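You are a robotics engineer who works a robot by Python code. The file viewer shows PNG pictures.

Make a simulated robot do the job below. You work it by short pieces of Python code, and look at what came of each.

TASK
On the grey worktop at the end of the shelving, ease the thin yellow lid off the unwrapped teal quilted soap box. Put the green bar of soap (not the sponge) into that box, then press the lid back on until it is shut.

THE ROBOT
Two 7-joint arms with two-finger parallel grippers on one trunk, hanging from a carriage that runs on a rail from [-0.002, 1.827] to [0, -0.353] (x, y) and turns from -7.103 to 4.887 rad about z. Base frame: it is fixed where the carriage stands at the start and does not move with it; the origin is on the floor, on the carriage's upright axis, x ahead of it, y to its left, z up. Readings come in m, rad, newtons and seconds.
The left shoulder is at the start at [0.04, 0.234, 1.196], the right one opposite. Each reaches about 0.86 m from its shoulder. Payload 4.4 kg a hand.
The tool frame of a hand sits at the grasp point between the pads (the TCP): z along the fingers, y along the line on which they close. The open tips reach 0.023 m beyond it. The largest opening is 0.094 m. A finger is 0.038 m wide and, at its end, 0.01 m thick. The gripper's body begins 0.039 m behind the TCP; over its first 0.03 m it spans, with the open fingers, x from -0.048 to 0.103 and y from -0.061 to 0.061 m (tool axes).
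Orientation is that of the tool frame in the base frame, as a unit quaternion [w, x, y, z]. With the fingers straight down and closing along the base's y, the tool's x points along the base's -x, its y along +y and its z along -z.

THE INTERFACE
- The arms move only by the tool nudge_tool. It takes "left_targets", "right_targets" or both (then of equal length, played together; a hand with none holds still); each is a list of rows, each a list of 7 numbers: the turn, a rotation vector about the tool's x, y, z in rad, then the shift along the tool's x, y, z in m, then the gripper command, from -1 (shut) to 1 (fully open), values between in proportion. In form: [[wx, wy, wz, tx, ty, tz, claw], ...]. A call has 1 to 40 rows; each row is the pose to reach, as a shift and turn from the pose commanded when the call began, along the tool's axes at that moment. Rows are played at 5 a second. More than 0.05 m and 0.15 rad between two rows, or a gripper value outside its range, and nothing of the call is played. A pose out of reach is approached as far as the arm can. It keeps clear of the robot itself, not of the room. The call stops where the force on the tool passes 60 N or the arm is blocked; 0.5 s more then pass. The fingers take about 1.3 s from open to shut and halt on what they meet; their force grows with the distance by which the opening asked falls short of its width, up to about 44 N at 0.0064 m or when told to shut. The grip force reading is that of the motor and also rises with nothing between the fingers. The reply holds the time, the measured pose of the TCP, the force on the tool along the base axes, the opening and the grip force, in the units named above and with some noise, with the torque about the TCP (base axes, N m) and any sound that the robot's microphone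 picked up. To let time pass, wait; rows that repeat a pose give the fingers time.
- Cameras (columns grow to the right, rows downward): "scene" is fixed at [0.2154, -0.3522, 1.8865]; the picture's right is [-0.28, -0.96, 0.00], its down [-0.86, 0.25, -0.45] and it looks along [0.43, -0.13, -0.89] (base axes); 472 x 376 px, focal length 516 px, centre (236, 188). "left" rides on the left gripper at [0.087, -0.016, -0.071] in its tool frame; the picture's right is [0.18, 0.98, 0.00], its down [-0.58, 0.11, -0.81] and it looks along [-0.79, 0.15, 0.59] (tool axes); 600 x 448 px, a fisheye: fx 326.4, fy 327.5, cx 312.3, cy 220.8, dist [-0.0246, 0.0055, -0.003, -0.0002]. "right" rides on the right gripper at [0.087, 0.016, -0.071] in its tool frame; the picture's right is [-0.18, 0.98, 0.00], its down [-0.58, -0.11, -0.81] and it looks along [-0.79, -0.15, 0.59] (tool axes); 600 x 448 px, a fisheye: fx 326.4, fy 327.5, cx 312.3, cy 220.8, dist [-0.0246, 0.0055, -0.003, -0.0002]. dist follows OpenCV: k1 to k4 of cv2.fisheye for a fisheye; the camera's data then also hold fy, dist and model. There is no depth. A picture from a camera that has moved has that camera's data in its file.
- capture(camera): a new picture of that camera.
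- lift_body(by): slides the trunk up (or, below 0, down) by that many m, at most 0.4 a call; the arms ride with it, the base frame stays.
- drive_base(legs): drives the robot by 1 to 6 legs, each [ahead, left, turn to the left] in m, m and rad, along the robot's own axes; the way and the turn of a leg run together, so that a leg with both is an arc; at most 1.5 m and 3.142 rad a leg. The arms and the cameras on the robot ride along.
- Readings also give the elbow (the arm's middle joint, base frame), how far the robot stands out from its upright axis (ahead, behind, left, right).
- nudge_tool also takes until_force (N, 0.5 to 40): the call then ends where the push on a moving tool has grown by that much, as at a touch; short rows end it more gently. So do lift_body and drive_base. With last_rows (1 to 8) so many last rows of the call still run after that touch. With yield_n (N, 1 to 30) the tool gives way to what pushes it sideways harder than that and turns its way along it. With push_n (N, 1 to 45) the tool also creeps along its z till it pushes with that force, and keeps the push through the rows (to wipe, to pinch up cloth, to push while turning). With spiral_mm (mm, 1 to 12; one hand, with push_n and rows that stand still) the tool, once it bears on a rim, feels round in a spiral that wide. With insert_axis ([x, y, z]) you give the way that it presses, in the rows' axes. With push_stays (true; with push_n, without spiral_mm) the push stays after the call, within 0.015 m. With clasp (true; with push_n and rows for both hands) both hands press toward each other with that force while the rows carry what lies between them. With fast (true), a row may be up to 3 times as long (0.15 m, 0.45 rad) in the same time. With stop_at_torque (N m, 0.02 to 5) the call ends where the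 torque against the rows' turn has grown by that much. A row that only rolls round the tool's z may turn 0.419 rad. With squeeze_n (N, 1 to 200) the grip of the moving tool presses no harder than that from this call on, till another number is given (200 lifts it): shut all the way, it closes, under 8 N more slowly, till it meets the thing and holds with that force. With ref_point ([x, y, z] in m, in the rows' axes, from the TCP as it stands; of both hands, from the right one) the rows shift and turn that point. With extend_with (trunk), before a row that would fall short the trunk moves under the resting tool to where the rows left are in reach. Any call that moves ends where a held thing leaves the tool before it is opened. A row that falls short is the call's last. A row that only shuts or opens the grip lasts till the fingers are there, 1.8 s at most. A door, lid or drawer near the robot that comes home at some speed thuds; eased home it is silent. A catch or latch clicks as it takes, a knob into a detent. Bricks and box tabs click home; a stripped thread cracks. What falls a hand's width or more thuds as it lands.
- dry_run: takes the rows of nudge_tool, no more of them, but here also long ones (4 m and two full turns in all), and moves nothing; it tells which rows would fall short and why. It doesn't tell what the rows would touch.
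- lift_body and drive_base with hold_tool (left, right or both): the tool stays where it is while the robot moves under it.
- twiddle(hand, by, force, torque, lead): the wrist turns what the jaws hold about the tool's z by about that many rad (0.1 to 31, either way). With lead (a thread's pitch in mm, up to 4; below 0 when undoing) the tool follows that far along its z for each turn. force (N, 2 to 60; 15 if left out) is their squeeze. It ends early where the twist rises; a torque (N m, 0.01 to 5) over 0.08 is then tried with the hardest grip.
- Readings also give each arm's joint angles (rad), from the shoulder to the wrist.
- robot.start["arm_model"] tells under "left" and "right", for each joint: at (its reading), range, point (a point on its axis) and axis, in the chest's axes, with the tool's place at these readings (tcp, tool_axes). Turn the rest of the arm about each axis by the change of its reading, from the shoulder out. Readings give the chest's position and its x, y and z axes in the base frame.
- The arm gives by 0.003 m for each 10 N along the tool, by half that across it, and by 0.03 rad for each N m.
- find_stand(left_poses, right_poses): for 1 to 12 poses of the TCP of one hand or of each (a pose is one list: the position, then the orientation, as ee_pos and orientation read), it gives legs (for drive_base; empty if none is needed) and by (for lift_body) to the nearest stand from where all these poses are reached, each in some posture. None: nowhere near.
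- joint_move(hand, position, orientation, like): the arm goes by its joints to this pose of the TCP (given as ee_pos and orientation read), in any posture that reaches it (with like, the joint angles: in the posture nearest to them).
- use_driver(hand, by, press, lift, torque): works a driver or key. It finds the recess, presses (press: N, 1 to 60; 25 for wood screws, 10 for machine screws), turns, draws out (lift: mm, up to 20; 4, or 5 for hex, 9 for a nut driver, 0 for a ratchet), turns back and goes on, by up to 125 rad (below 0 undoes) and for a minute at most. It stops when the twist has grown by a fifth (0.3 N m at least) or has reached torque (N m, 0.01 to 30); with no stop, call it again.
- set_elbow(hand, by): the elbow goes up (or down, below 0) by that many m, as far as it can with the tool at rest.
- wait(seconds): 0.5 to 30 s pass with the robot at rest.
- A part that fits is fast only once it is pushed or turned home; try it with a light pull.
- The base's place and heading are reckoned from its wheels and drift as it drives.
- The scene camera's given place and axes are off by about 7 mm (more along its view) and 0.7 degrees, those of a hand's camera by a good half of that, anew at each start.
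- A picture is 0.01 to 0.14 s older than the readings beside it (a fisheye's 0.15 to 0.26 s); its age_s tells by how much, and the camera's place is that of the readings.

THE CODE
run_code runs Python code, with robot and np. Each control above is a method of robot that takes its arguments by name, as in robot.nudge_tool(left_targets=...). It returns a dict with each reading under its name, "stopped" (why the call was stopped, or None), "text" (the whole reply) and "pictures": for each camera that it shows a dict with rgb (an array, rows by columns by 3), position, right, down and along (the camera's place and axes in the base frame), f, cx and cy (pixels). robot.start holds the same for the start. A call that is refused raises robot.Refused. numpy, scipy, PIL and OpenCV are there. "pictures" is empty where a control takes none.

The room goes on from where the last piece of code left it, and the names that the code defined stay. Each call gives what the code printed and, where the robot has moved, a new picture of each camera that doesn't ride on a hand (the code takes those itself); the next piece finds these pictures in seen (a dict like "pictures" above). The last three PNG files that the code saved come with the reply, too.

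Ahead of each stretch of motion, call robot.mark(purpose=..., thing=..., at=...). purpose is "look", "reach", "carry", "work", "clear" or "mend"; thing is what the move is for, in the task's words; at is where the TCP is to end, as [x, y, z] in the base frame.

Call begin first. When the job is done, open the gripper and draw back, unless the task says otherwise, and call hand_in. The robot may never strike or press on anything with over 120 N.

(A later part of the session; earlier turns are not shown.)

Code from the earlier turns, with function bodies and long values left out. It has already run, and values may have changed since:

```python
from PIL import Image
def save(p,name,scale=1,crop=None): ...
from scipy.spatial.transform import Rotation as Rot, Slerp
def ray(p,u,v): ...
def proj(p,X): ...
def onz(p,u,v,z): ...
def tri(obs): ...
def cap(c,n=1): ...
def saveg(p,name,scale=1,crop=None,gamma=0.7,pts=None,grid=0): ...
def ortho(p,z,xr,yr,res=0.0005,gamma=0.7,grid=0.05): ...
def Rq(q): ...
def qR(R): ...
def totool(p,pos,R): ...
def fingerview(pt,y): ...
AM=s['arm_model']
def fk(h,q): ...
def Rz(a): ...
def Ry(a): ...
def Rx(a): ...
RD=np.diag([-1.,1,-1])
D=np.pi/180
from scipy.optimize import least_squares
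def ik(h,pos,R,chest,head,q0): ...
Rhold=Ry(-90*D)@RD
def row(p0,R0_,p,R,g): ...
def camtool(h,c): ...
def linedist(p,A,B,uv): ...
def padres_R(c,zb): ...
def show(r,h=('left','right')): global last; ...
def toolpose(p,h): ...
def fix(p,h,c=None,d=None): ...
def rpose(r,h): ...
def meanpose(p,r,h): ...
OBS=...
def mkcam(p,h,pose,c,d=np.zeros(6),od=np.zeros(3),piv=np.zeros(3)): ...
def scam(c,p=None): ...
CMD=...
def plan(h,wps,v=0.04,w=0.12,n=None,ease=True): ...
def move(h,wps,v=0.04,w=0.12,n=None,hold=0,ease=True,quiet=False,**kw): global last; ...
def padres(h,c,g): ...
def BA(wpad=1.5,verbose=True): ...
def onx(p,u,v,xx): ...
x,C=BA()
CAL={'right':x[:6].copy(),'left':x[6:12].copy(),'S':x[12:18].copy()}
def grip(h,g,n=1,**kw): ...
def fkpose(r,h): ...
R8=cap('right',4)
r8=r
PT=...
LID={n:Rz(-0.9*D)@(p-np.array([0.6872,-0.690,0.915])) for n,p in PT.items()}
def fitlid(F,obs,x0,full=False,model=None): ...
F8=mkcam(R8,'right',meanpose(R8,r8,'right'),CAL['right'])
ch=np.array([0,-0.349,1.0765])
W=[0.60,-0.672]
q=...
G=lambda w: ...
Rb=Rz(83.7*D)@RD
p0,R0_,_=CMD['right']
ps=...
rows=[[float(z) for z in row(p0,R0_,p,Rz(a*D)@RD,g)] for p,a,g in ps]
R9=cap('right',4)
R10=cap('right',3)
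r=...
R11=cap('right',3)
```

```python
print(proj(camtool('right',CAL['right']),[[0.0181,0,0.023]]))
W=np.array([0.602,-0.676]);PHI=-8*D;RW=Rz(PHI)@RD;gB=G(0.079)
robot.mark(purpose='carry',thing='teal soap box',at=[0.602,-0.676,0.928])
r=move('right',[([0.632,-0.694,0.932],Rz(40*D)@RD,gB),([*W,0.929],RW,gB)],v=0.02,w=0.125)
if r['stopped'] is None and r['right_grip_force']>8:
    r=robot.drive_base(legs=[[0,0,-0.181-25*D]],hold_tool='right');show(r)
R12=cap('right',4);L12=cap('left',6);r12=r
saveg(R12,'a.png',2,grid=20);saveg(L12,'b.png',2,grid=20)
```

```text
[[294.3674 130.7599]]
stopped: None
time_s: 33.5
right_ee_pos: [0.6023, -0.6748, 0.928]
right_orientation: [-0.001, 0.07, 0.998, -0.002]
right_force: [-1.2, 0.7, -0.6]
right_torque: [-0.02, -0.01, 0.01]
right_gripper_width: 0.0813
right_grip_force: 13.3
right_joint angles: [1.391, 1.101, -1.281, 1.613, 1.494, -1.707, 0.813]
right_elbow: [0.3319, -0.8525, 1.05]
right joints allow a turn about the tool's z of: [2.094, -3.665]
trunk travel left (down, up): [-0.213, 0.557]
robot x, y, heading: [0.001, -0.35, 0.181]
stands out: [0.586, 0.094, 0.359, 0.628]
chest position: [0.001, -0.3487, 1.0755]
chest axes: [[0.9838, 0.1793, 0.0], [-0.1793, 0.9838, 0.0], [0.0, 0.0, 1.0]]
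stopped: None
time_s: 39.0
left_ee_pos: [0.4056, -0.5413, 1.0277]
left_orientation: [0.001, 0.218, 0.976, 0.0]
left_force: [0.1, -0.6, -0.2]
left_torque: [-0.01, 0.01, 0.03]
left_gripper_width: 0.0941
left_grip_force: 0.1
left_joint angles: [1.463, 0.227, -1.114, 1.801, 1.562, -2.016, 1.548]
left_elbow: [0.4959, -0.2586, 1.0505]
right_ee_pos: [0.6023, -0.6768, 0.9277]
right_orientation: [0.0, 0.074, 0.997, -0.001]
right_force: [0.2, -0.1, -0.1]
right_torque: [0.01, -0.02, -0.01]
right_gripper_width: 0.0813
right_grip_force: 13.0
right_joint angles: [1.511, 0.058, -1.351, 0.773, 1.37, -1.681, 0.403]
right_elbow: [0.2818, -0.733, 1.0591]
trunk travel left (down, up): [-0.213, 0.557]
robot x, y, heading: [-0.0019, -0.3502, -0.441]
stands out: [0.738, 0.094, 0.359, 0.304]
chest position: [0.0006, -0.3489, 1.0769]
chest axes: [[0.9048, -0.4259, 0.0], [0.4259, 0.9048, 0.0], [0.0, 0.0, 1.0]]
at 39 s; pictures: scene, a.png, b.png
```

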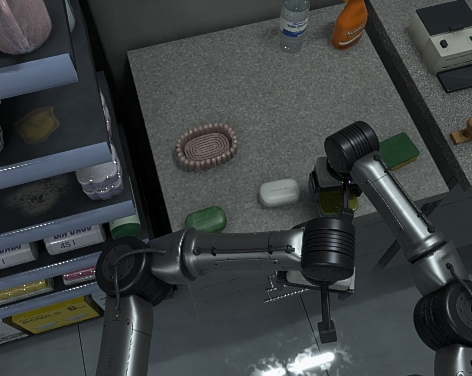

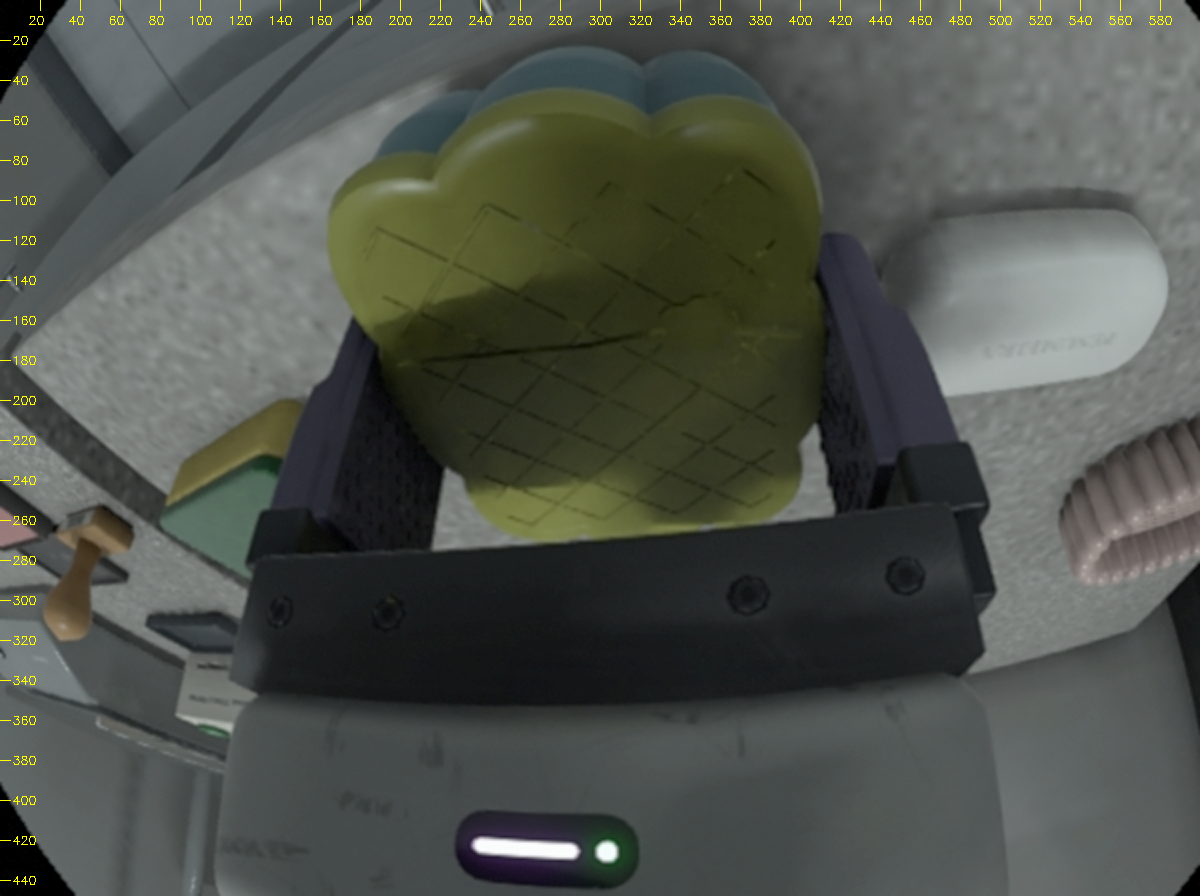

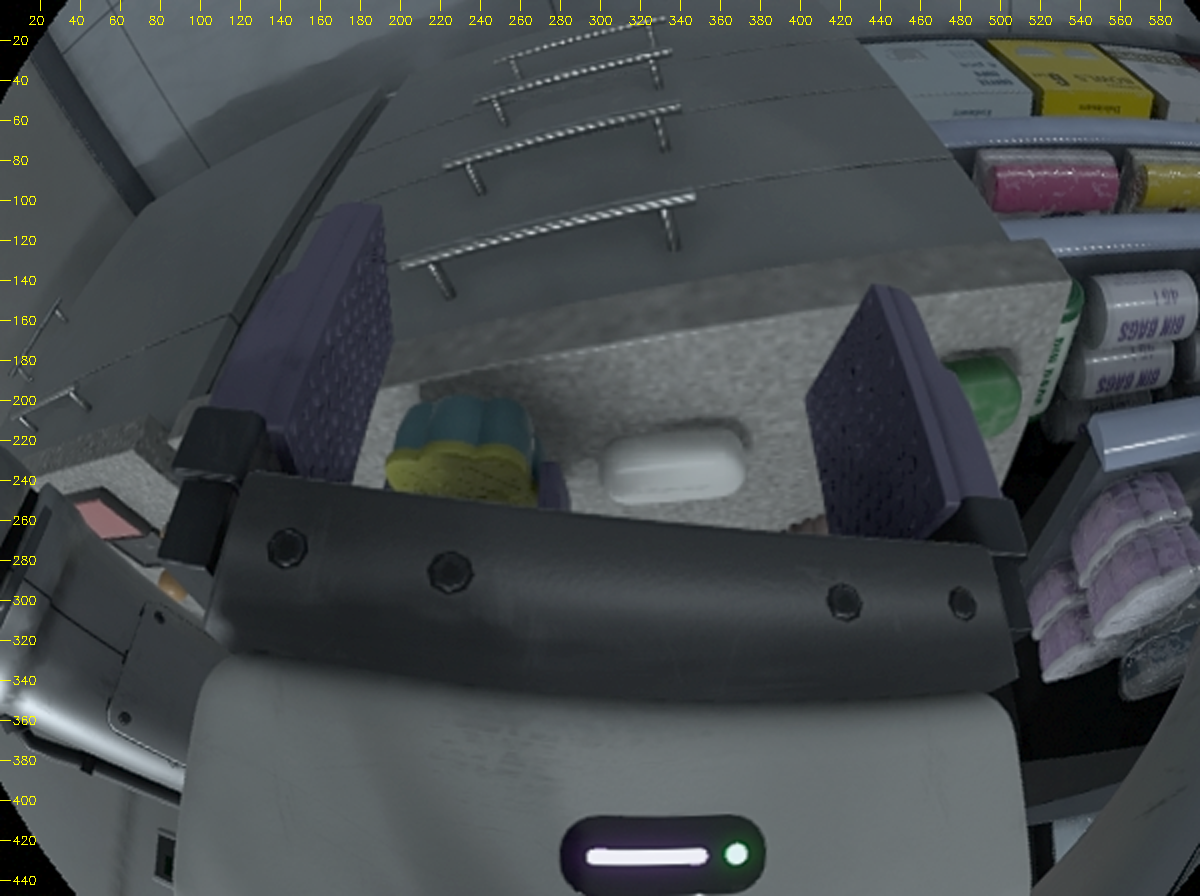

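```python
def bestpose(p,r,h):
    t,R=toolpose(p,h);t2,R2_=rpose(r,h);t3,R3_=fkpose(r,h)
    return (t+t2+t3)/3,Rot.from_matrix([R,R2_,R3_]).mean().as_matrix()
def hcam(p,r,h): return mkcam(p,h,bestpose(p,r,h),CAL[h])
FL12=hcam(L12,r12,'left');F12=hcam(R12,r12,'right')
print(proj(scam(CAL['S']),[FL12['position'],F12['position']]))
print('edge',[onz(FL12,u,v,0.8694) for u,v in[(534.5,140.5),(400,155),(300,172),(200,193)]])
obs11=dict(n1=(402.5,146),n2=(396,223),n3=(323.7,69.5),n7=(216.7,89.3),n5=(189.7,173.3),n6=(231.7,238.3),scr1=(331.7,164.7),scr2=(369,163.3),scr3=(400.3,164.7),q1=(188,113.3),q2=(243.3,101),q3=(305,90.7),q4=(369.7,83),q5=(265.7,261.7))
xb=fitlid(F12,obs11,[0.6,-0.676,0.925,-98*D],full=True)
print(bestpose(R12,r12,'right'),bestpose(L12,r12,'left'))
CMD['right']=[*bestpose(R12,r12,'right'),gB];CMD['left']=[*bestpose(L12,r12,'left'),1]
PHI=xb[3]+90*D;ax=np.array([np.cos(PHI),np.sin(PHI),0]);cB=np.r_[xb[:2],xb[2]-0.0065-0.023]
RH=Rz(PHI)@Rhold
wp=[([0.462,-0.60,0.945],Rz(-20*D)@Ry(-48*D)@RD,1),(cB-0.105*ax,RH,1)]
rows,_=plan('left',wp,v=0.03,w=0.125);print(len(rows),robot.dry_run(left_targets=rows)['text'])
rows,_=plan('left',wp+[(cB-0.046*ax,RH,1)],v=0.03,w=0.125);print(len(rows),robot.dry_run(left_targets=rows)['text'])
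M=np.array([LID[n] for n in('n3','n7','n1')]);P=M@Rz(xb[3]).T+xb[:3]
saveg(L12,'a.png',10,(180,180,300,260),grid=10,pts=[proj(FL12,P),proj(FL12,P-[0,0,0.006]),proj(FL12,P-[0,0,0.045])])
```

```text
[[323.7712 324.6338]
 [343.625  214.2617]]
edge [array([ 0.5463, -0.3371,  0.8694]), array([ 0.5448, -0.4889,  0.8694]), array([ 0.5462, -0.5902,  0.8694]), array([ 0.5486, -0.709 ,  0.8694])]
pos [ 0.6016 -0.6773  0.9243] deg [-98.5947  -0.2568  -0.4201] res [-1.2 -2.   2.7 -0.9  0.8  0.3 -0.4  0.4 -0.8 -2.6 -1.3  0.5 -0.7  0.5
  0.4  0.6  0.2  0.7  0.5  0.4  0.4  0.4  0.3  0.8 -0.7  0.2 -0.1  0.5]
(array([ 0.6019, -0.6768,  0.9282]), array([[-0.9893,  0.1456, -0.002 ],
       [ 0.1456,  0.9893, -0.0024],
       [ 0.0016, -0.0027, -1.    ]])) (array([ 0.406 , -0.5414,  1.0277]), array([[-0.9051,  0.4251,  0.0008],
       [ 0.4251,  0.9051,  0.0005],
       [-0.0006,  0.0008, -1.    ]]))
15 every row is in reach
17 every row is in reach
at 39 s; pictures: scene, a.png
```

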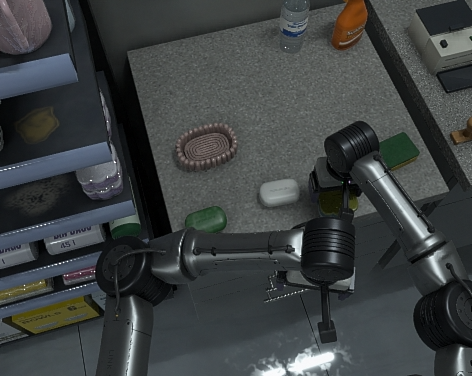

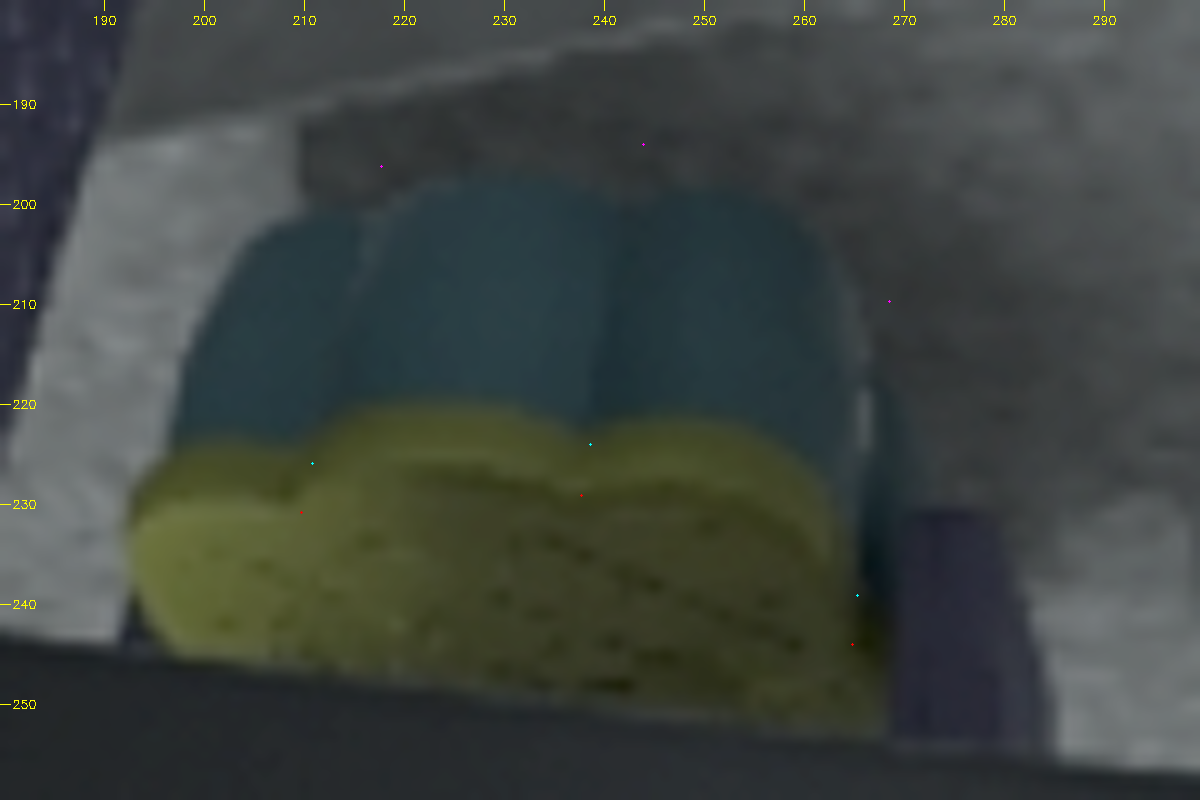

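```python
cB[2]=0.894
robot.mark(purpose='reach',thing='teal soap box (body, to hold it)',at=[float(z) for z in cB-0.046*ax])
r=move('left',[([0.462,-0.60,0.945],Rz(-20*D)@Ry(-48*D)@RD,1),(cB-0.095*ax,RH,1)],v=0.03,w=0.125)
R13=cap('right',4);L13=cap('left',8);r13=r
print(CMD['left'],bestpose(L13,r13,'left'))
FL13=hcam(L13,r13,'left')
saveg(L13,'a.png',3,(100,0,520,290),grid=20,gamma=0.55,pts=[proj(FL13,P),proj(FL13,P-[0,0,0.008])]);saveg(R13,'b.png',2,grid=20)
```

```text
stopped: None
time_s: 42.5
left_ee_pos: [0.5079, -0.6642, 0.8943]
left_orientation: [0.707, 0.051, 0.704, -0.052]
left_force: [-0.3, -0.4, 0.2]
left_torque: [-0.01, 0.01, 0.0]
left_gripper_width: 0.0941
left_grip_force: 0.0
left_joint angles: [1.484, -0.072, -2.005, 1.478, 0.072, -1.847, 2.021]
left_elbow: [0.445, -0.361, 1.0346]
left joints allow a turn about the tool's z of: [5.411, -1.745]
trunk travel left (down, up): [-0.213, 0.557]
robot x, y, heading: [-0.0019, -0.3502, -0.441]
stands out: [0.738, 0.094, 0.296, 0.304]
chest position: [0.0005, -0.3491, 1.0771]
chest axes: [[0.9048, -0.4259, 0.0], [0.4259, 0.9048, -0.0001], [0.0001, 0.0001, 1.0]]
[array([ 0.5076, -0.6631,  0.894 ]), array([[-0.    ,  0.1494,  0.9888],
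       [ 0.    ,  0.9888, -0.1494],
       [-1.    ,  0.    , -0.    ]]), 1] (array([ 0.507 , -0.6637,  0.894 ]), array([[ 0.0049,  0.1471,  0.9891],
       [-0.0017,  0.9891, -0.147 ],
       [-1.    , -0.0009,  0.0051]]))
at 42 s; pictures: scene, a.png, b.png
```

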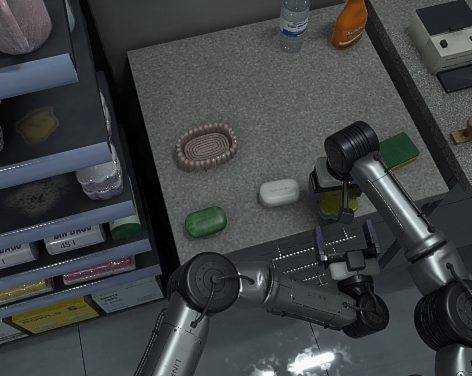

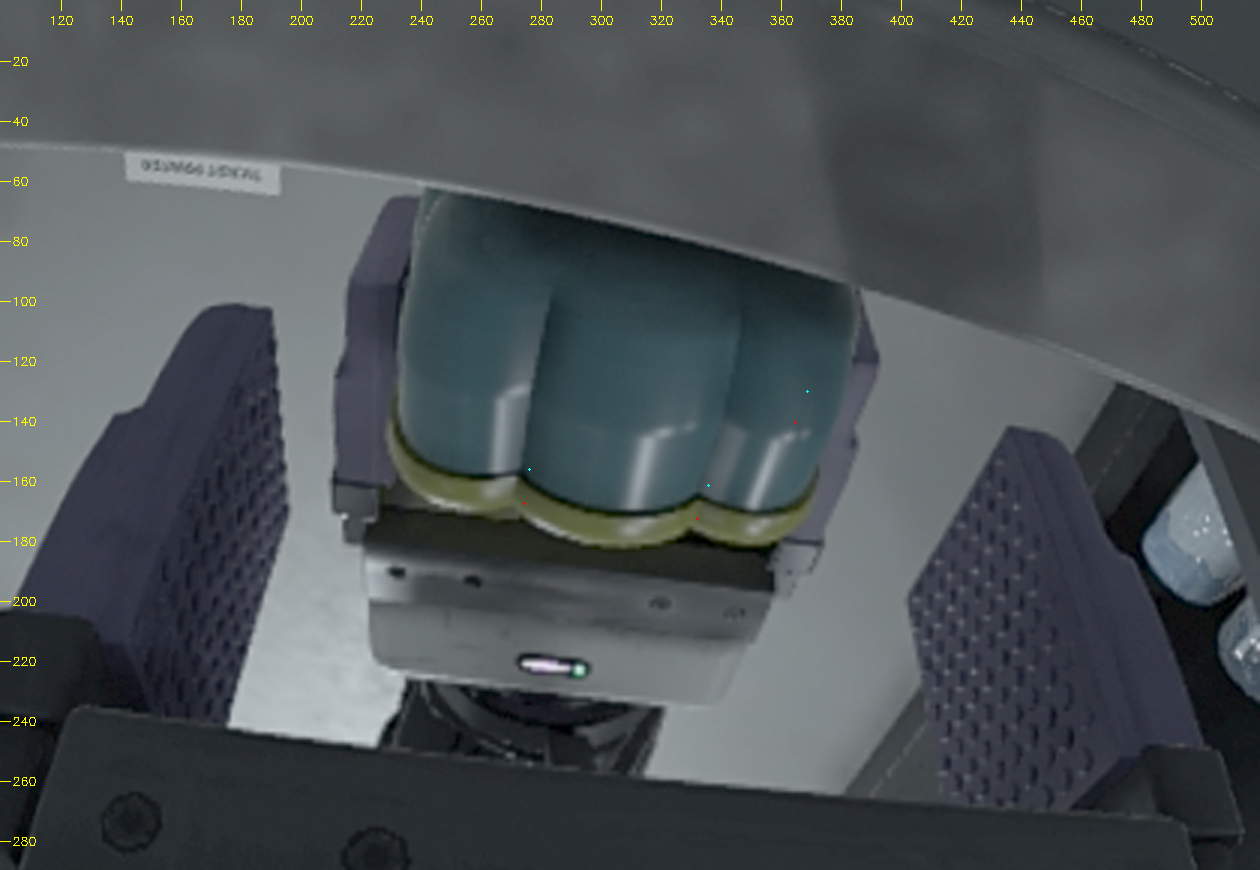

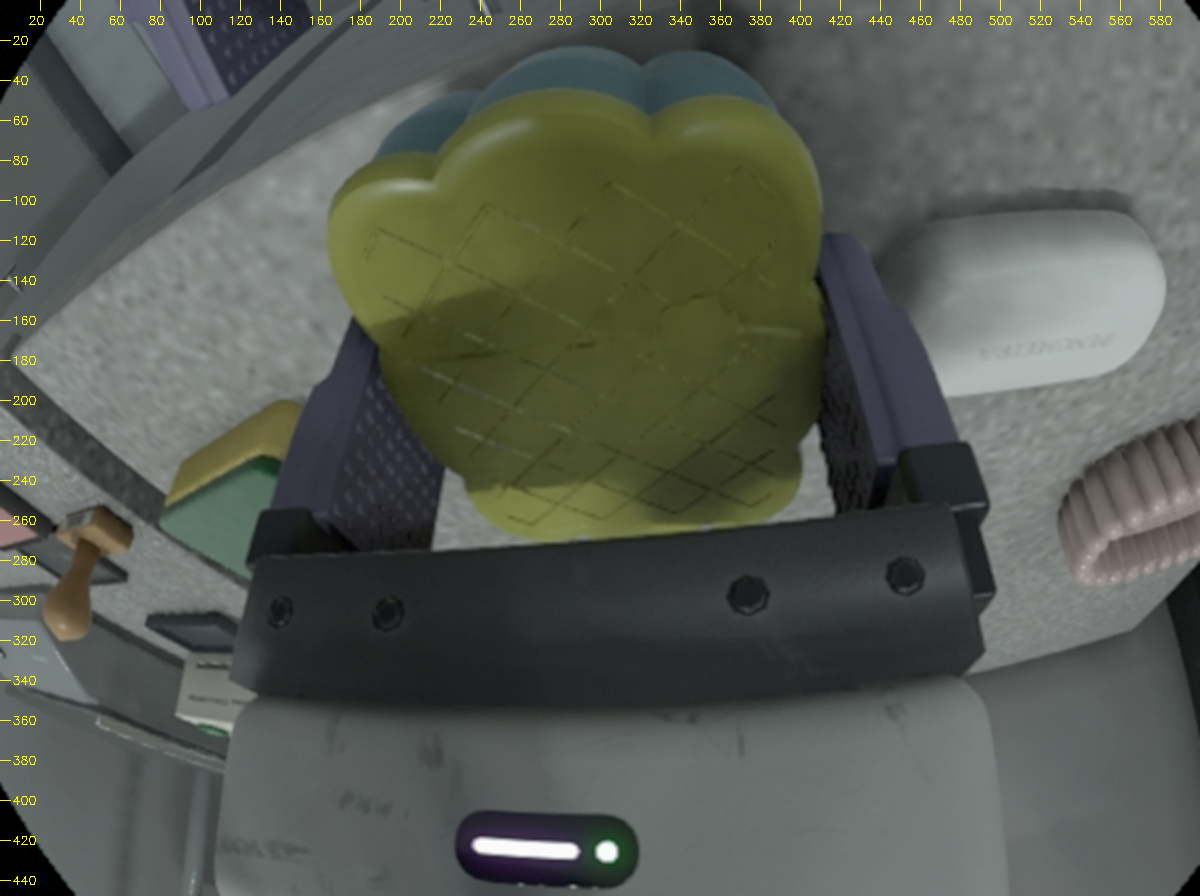

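```python
print('edge',[onx(FL13,u,v,0.547) for u,v in[(100,47),(240,60.5),(385,94),(470,126)]])
r=move('left',[(cB-0.046*ax+[0,0.0003,0],RH,1)],v=0.008,until_force=4)
R14=cap('right',4);L14=cap('left',8);r14=r
print(CMD['left'],bestpose(L14,r14,'left'))
FL14=hcam(L14,r14,'left')
saveg(L14,'a.png',3,(100,0,520,290),grid=20,gamma=0.55,pts=[proj(FL14,P),proj(FL14,P-[0,0,0.008])]);saveg(R14,'b.png',2,grid=20)
```

```text
edge [array([ 0.547 , -0.7758,  0.869 ]), array([ 0.547 , -0.7036,  0.8691]), array([ 0.547 , -0.6448,  0.8686]), array([ 0.547 , -0.6055,  0.8692])]
stopped: None
time_s: 45.0
left_ee_pos: [0.5561, -0.6712, 0.8933]
left_orientation: [0.706, 0.053, 0.704, -0.053]
left_force: [0.4, 0.1, 0.6]
left_torque: [-0.02, 0.01, -0.01]
left_gripper_width: 0.0941
left_grip_force: 0.1
left_joint angles: [1.484, -0.054, -2.009, 1.351, 0.065, -1.702, 2.016]
left_elbow: [0.4513, -0.3586, 1.0311]
left joints allow a turn about the tool's z of: [5.411, -1.745]
trunk travel left (down, up): [-0.213, 0.557]
robot x, y, heading: [-0.0019, -0.3502, -0.441]
stands out: [0.738, 0.094, 0.297, 0.304]
chest position: [0.001, -0.3493, 1.0782]
chest axes: [[0.9048, -0.4259, 0.0], [0.4259, 0.9048, 0.0], [0.0, 0.0, 1.0]]
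[array([ 0.5561, -0.6701,  0.894 ]), array([[-0.    ,  0.1494,  0.9888],
       [ 0.    ,  0.9888, -0.1494],
       [-1.    ,  0.    , -0.    ]]), 1] (array([ 0.5562, -0.6704,  0.8937]), array([[ 0.0034,  0.1483,  0.9889],
       [-0.0007,  0.9889, -0.1483],
       [-1.    , -0.0002,  0.0034]]))
at 45 s; pictures: scene, a.png, b.png
```

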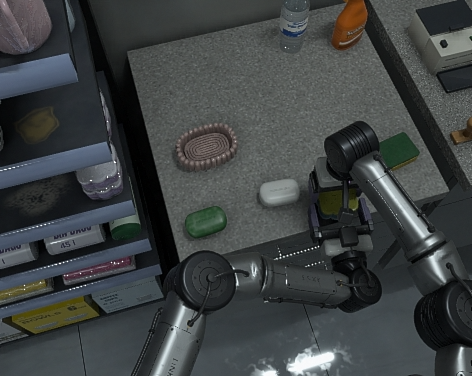

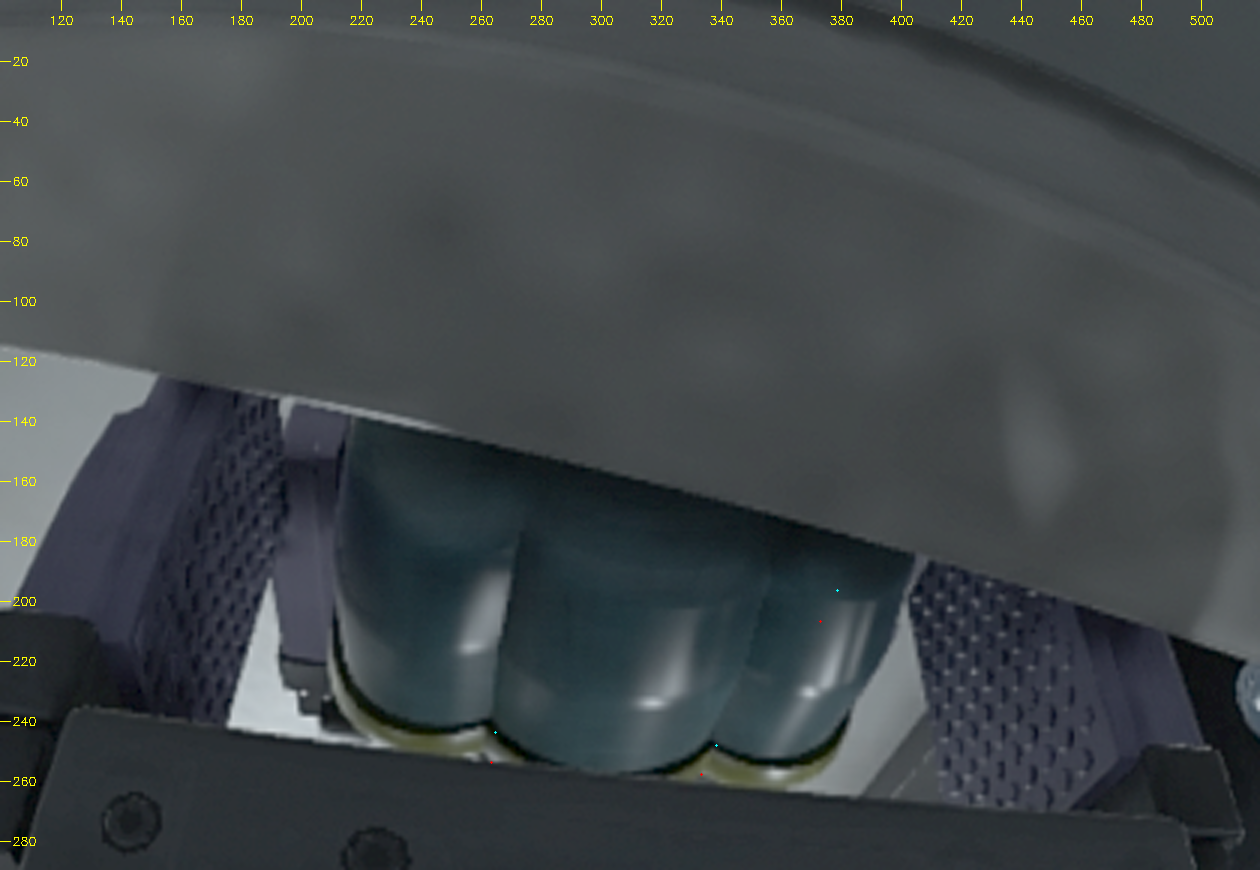

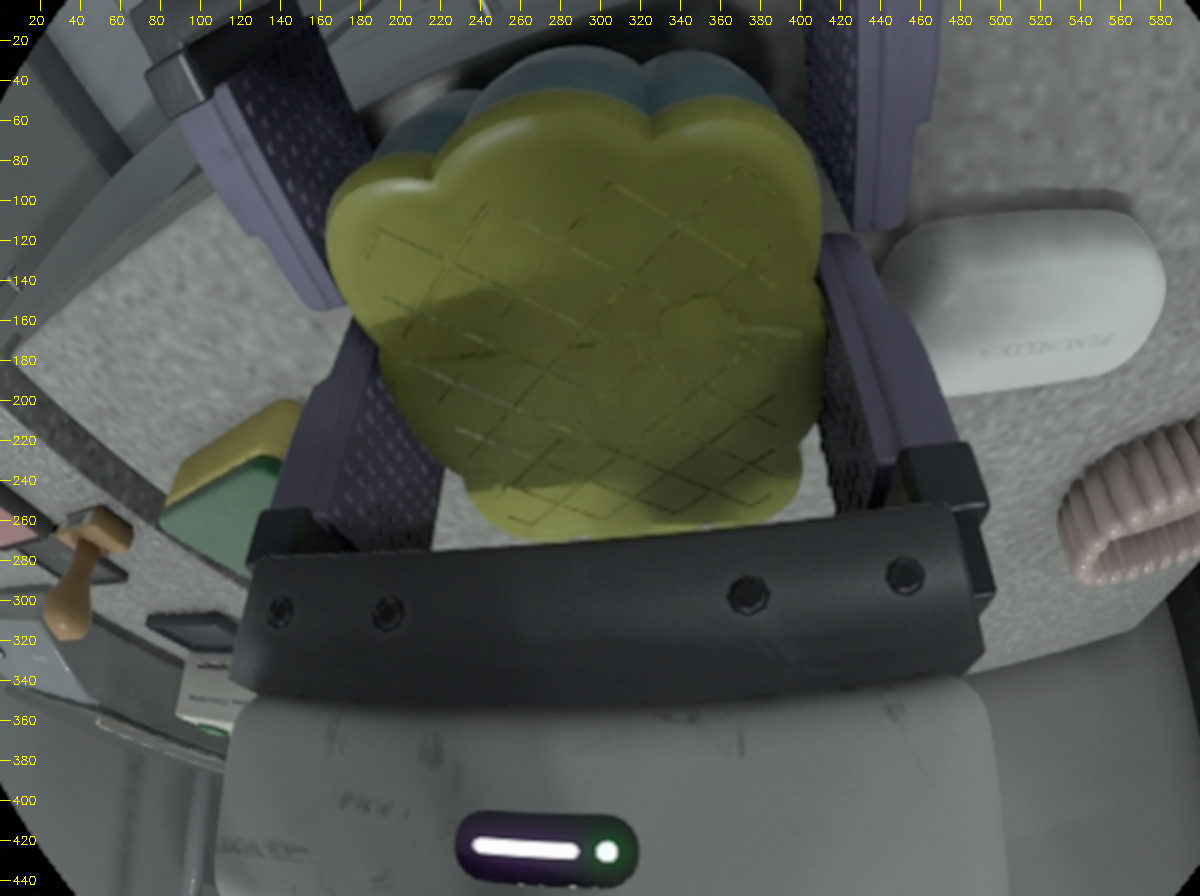

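```python
r=grip('left',G(0.073),1);show(r,('right',))
R15=cap('right',4);L15=cap('left',4);r15=r
saveg(L15,'a.png',3,(100,0,520,290),grid=20,gamma=0.55);saveg(R15,'b.png',3,(100,0,520,290),grid=20)
```

```text
stopped: None
time_s: 46.5
left_ee_pos: [0.5564, -0.671, 0.8934]
left_orientation: [0.706, 0.052, 0.704, -0.053]
left_force: [-0.1, 1.3, 0.0]
left_mean force: [0.08, 0.49, 0.21]
left_torque: [-0.03, -0.03, 0.0]
left_gripper_width: 0.0774
left_grip_force: 30.3
left_joint angles: [1.482, -0.054, -2.009, 1.349, 0.065, -1.702, 2.016]
left_elbow: [0.45, -0.352, 1.0304]
left joints allow a turn about the tool's z of: [5.411, -1.745]
trunk travel left (down, up): [-0.213, 0.557]
robot x, y, heading: [-0.0019, -0.3502, -0.441]
stands out: [0.738, 0.094, 0.297, 0.304]
chest position: [0.001, -0.3493, 1.0782]
chest axes: [[0.9048, -0.4259, 0.0], [0.4259, 0.9048, 0.0], [0.0, 0.0, 1.0]]
stopped: None
time_s: 46.5
right_ee_pos: [0.6022, -0.677, 0.9277]
right_orientation: [-0.001, 0.074, 0.997, -0.002]
right_force: [-0.1, 0.0, -0.8]
right_mean force: [-0.01, -0.11, -0.71]
right_torque: [0.01, 0.0, 0.04]
right_gripper_width: 0.0813
right_grip_force: 12.8
right_joint angles: [1.511, 0.058, -1.36, 0.773, 1.377, -1.676, 0.405]
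right_elbow: [0.2828, -0.731, 1.0629]
trunk travel left (down, up): [-0.213, 0.557]
robot x, y, heading: [-0.0019, -0.3502, -0.441]
stands out: [0.738, 0.094, 0.297, 0.304]
chest position: [0.001, -0.3493, 1.0782]
chest axes: [[0.9048, -0.4259, 0.0], [0.4259, 0.9048, 0.0], [0.0, 0.0, 1.0]]
at 47 s; pictures: scene, a.png, b.png
```

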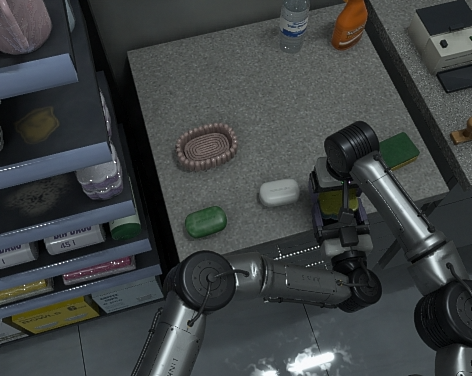

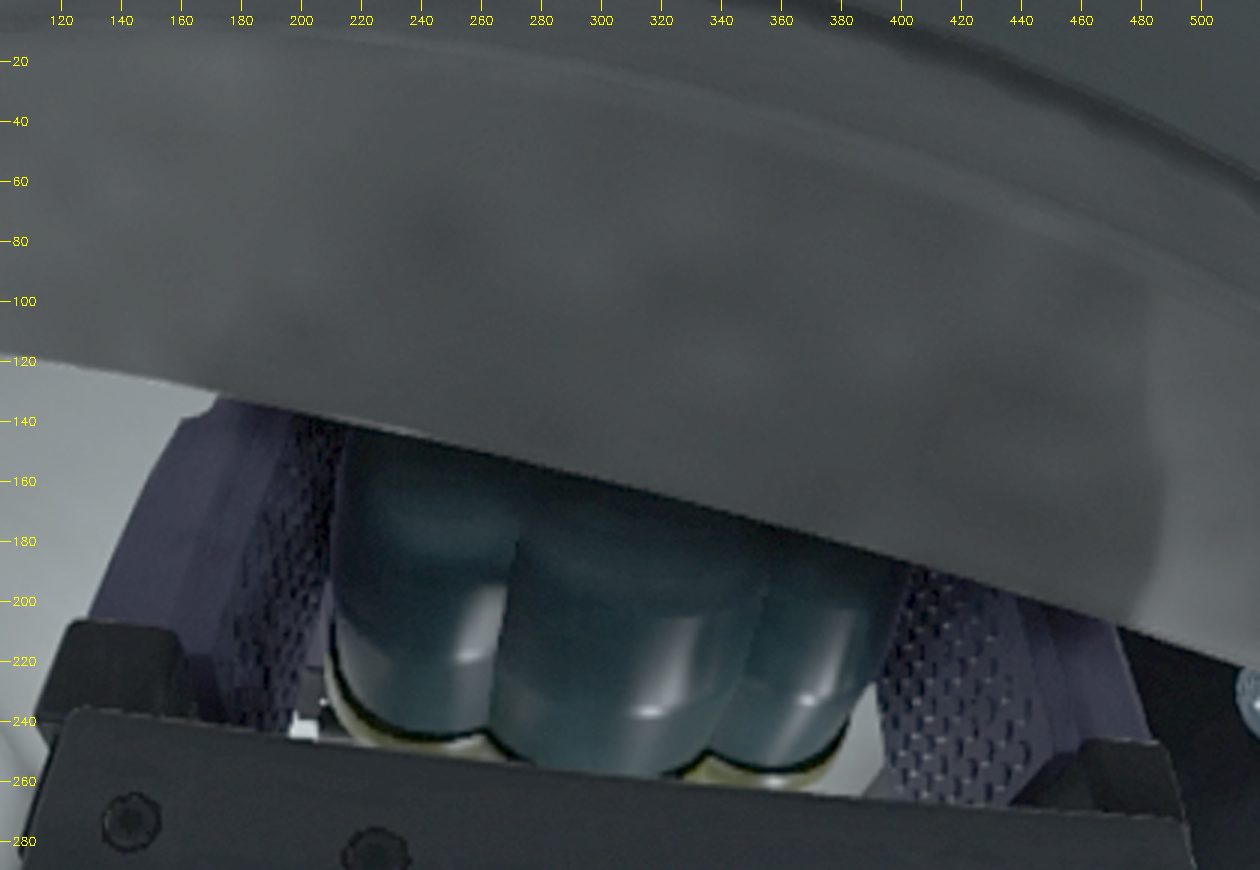

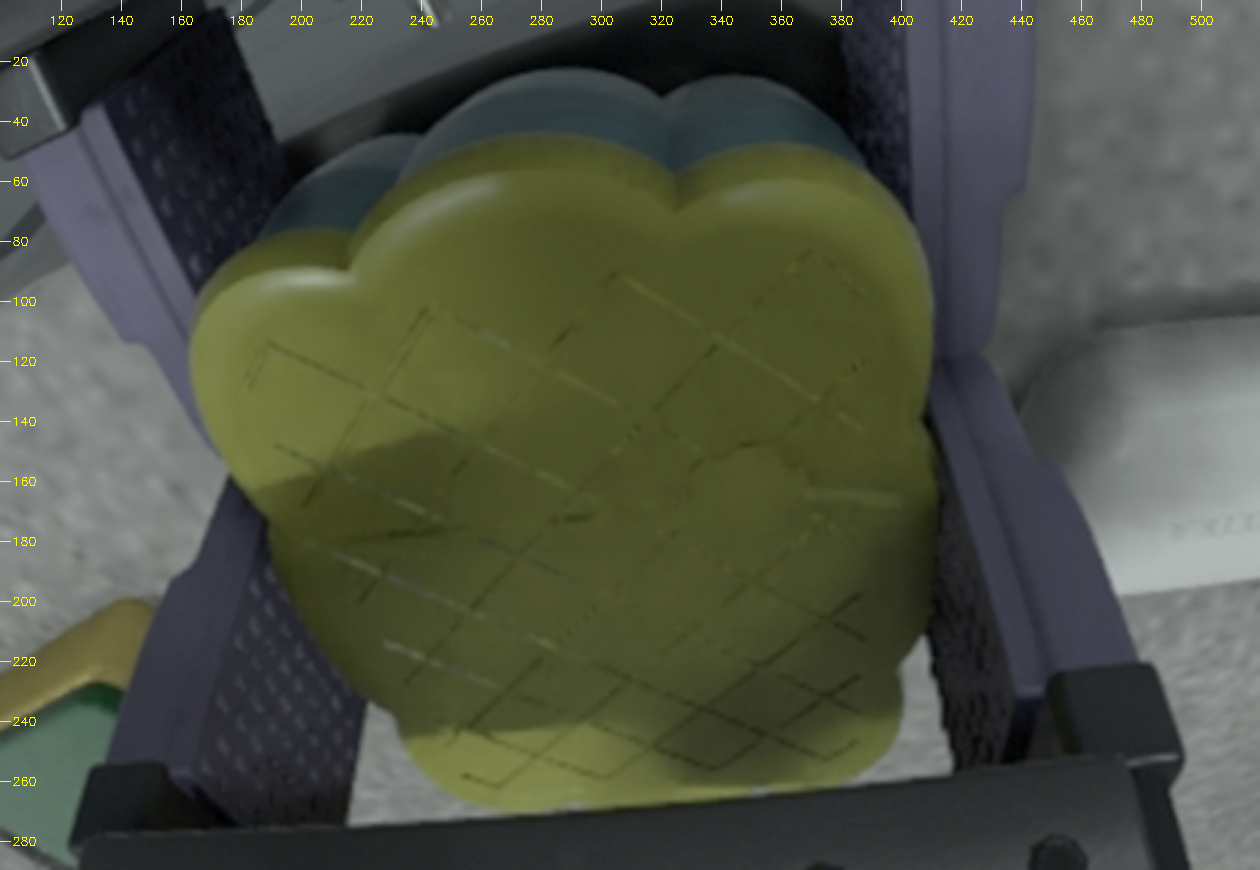

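```python
robot.mark(purpose='reach',thing='thin yellow lid',at=[0.602,-0.677,0.9376])
go=G(0.088);gL=G(0.078)
rows=[[0,0,0,0,0,0,go],[0,0,0,0,0,-0.003,go],[0,0,0,0,0,-0.007,go],[0,0,0,0,0,-0.0096,go]]
r=robot.nudge_tool(right_targets=rows);show(r)
CMD['right'][0]=CMD['right'][0]+CMD['right'][1]@[0,0,-0.0096];CMD['right'][2]=go
R16=cap('right',6);r16=r;F16=hcam(R16,r16,'right');print(bestpose(R16,r16,'right'))
Mall=np.array(list(LID.values()))
saveg(R16,'b.png',5,(160,0,460,260),grid=10,pts=[proj(F16,Mall@Rz(xb[3]).T+xb[:3])])
```

```text
stopped: None
time_s: 48.2
left_ee_pos: [0.5564, -0.671, 0.8933]
left_orientation: [0.706, 0.052, 0.705, -0.052]
left_force: [0.7, 0.1, -0.1]
left_torque: [-0.01, 0.03, 0.01]
left_gripper_width: 0.0775
left_grip_force: 26.4
left_joint angles: [1.482, -0.054, -2.007, 1.349, 0.065, -1.702, 2.016]
left_elbow: [0.45, -0.352, 1.0304]
right_ee_pos: [0.602, -0.678, 0.9381]
right_orientation: [-0.001, 0.074, 0.997, -0.002]
right_force: [0.1, 0.3, 0.0]
right_torque: [0.0, -0.01, 0.0]
right_gripper_width: 0.0883
right_grip_force: 0.0
right_joint angles: [1.525, 0.058, -1.353, 0.771, 1.379, -1.691, 0.405]
right_elbow: [0.2808, -0.7317, 1.0687]
right joints allow a turn about the tool's z of: [2.618, -3.316]
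trunk travel left (down, up): [-0.213, 0.557]
robot x, y, heading: [-0.0019, -0.3502, -0.441]
stands out: [0.738, 0.094, 0.297, 0.304]
chest position: [0.001, -0.3493, 1.0782]
chest axes: [[0.9048, -0.4259, 0.0], [0.4259, 0.9048, 0.0], [0.0, 0.0, 1.0]]
(array([ 0.6016, -0.6773,  0.9381]), array([[-0.9891,  0.1473, -0.0024],
       [ 0.1473,  0.9891, -0.0045],
       [ 0.0017, -0.0048, -1.    ]]))
at 48 s; pictures: scene, b.png
```

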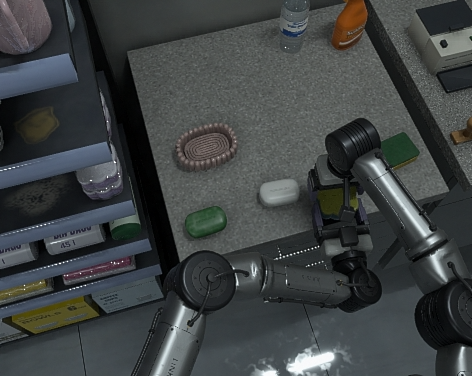

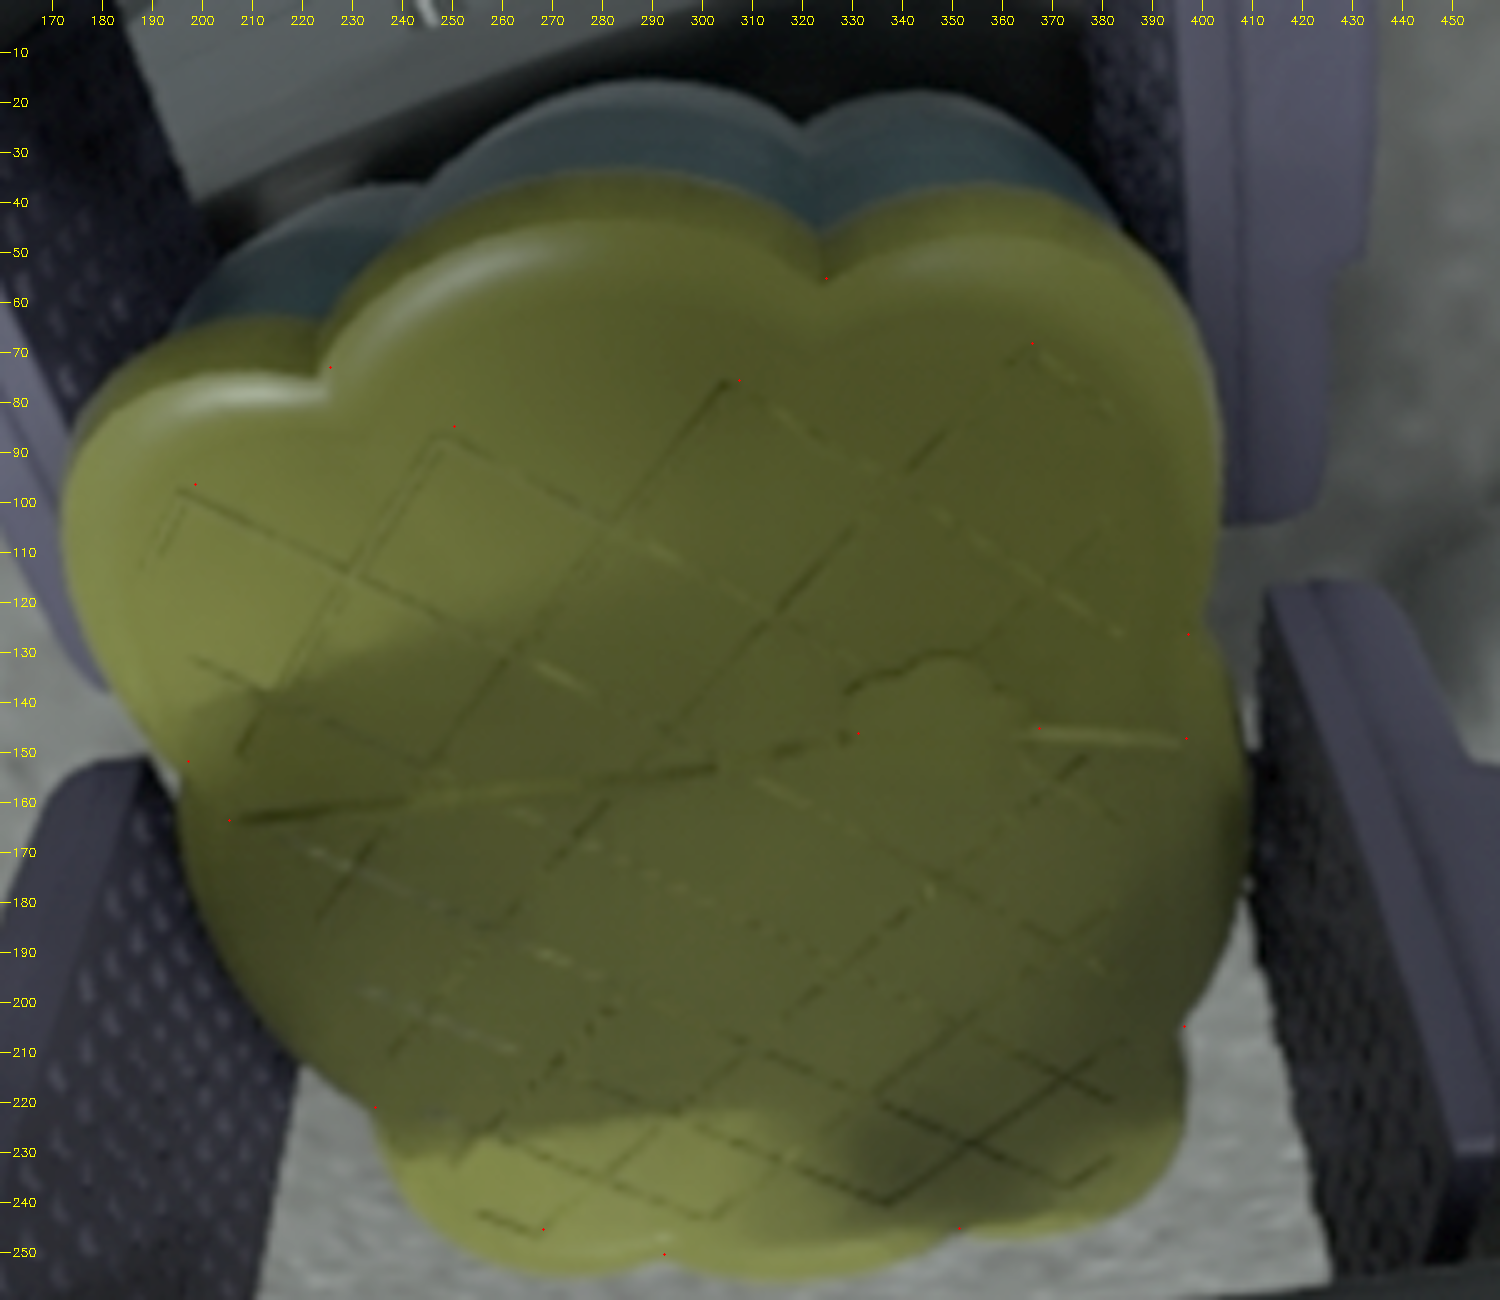

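```python
robot.mark(purpose='work',thing='thin yellow lid (ease it off)',at=[0.602,-0.677,0.958])
r=grip('right',gL,1)
R17=cap('right',6);L17=cap('left',4);r17=r
if r['right_grip_force']>10:
    zs=list(np.arange(0.001,0.0101,0.0015))+[0.012,0.015,0.018,0.020]
    r=robot.nudge_tool(right_targets=[[0,0,0,0,0,-float(z),gL] for z in zs],until_force=18);show(r)
R18=cap('right',3);L18=cap('left',3);r18=r
saveg(L18,'a.png',3,(100,0,520,290),grid=20,gamma=0.55);saveg(R17,'b.png',3,(100,0,520,290),grid=20);saveg(R18,'c.png',3,(100,0,520,290),grid=20)
```

```text
stopped: None
time_s: 49.0
right_ee_pos: [0.6019, -0.678, 0.9382]
right_orientation: [-0.001, 0.074, 0.997, -0.002]
right_force: [-0.7, 0.3, 0.1]
right_mean force: [-0.05, 0.06, -0.06]
right_torque: [-0.05, 0.01, -0.02]
right_gripper_width: 0.0811
right_grip_force: 21.2
right_joint angles: [1.525, 0.058, -1.353, 0.773, 1.379, -1.691, 0.405]
right_elbow: [0.2808, -0.7317, 1.0687]
right joints allow a turn about the tool's z of: [2.618, -3.316]
trunk travel left (down, up): [-0.213, 0.557]
robot x, y, heading: [-0.0019, -0.3502, -0.441]
stands out: [0.737, 0.094, 0.297, 0.304]
chest position: [0.001, -0.3493, 1.0782]
chest axes: [[0.9048, -0.4259, 0.0], [0.4259, 0.9048, 0.0], [0.0, 0.0, 1.0]]
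stopped: None
time_s: 51.6
left_ee_pos: [0.559, -0.6698, 0.8985]
left_orientation: [0.711, 0.049, 0.699, -0.054]
left_force: [5.8, -0.7, 11.6]
left_torque: [-0.04, -0.14, -0.04]
left_gripper_width: 0.0773
left_grip_force: 25.3
left_joint angles: [1.489, -0.052, -2.007, 1.346, 0.059, -1.7, 2.016]
left_elbow: [0.4538, -0.3555, 1.0354]
right_ee_pos: [0.6021, -0.6766, 0.9544]
right_orientation: [-0.002, 0.071, 0.997, -0.002]
right_force: [-6.8, 0.5, -11.1]
right_torque: [-0.03, 0.02, 0.07]
right_gripper_width: 0.0812
right_grip_force: 21.5
right_joint angles: [1.546, 0.052, -1.339, 0.763, 1.384, -1.716, 0.4]
right_elbow: [0.2834, -0.7273, 1.0765]
right joints allow a turn about the tool's z of: [2.618, -3.316]
trunk travel left (down, up): [-0.213, 0.557]
robot x, y, heading: [-0.0019, -0.3502, -0.441]
stands out: [0.738, 0.094, 0.298, 0.303]
chest position: [0.0011, -0.3493, 1.0782]
chest axes: [[0.9048, -0.4259, 0.0], [0.4259, 0.9048, 0.0], [0.0, 0.0, 1.0]]
heard: pop
at 52 s; pictures: scene, a.png, b.png, c.png
```

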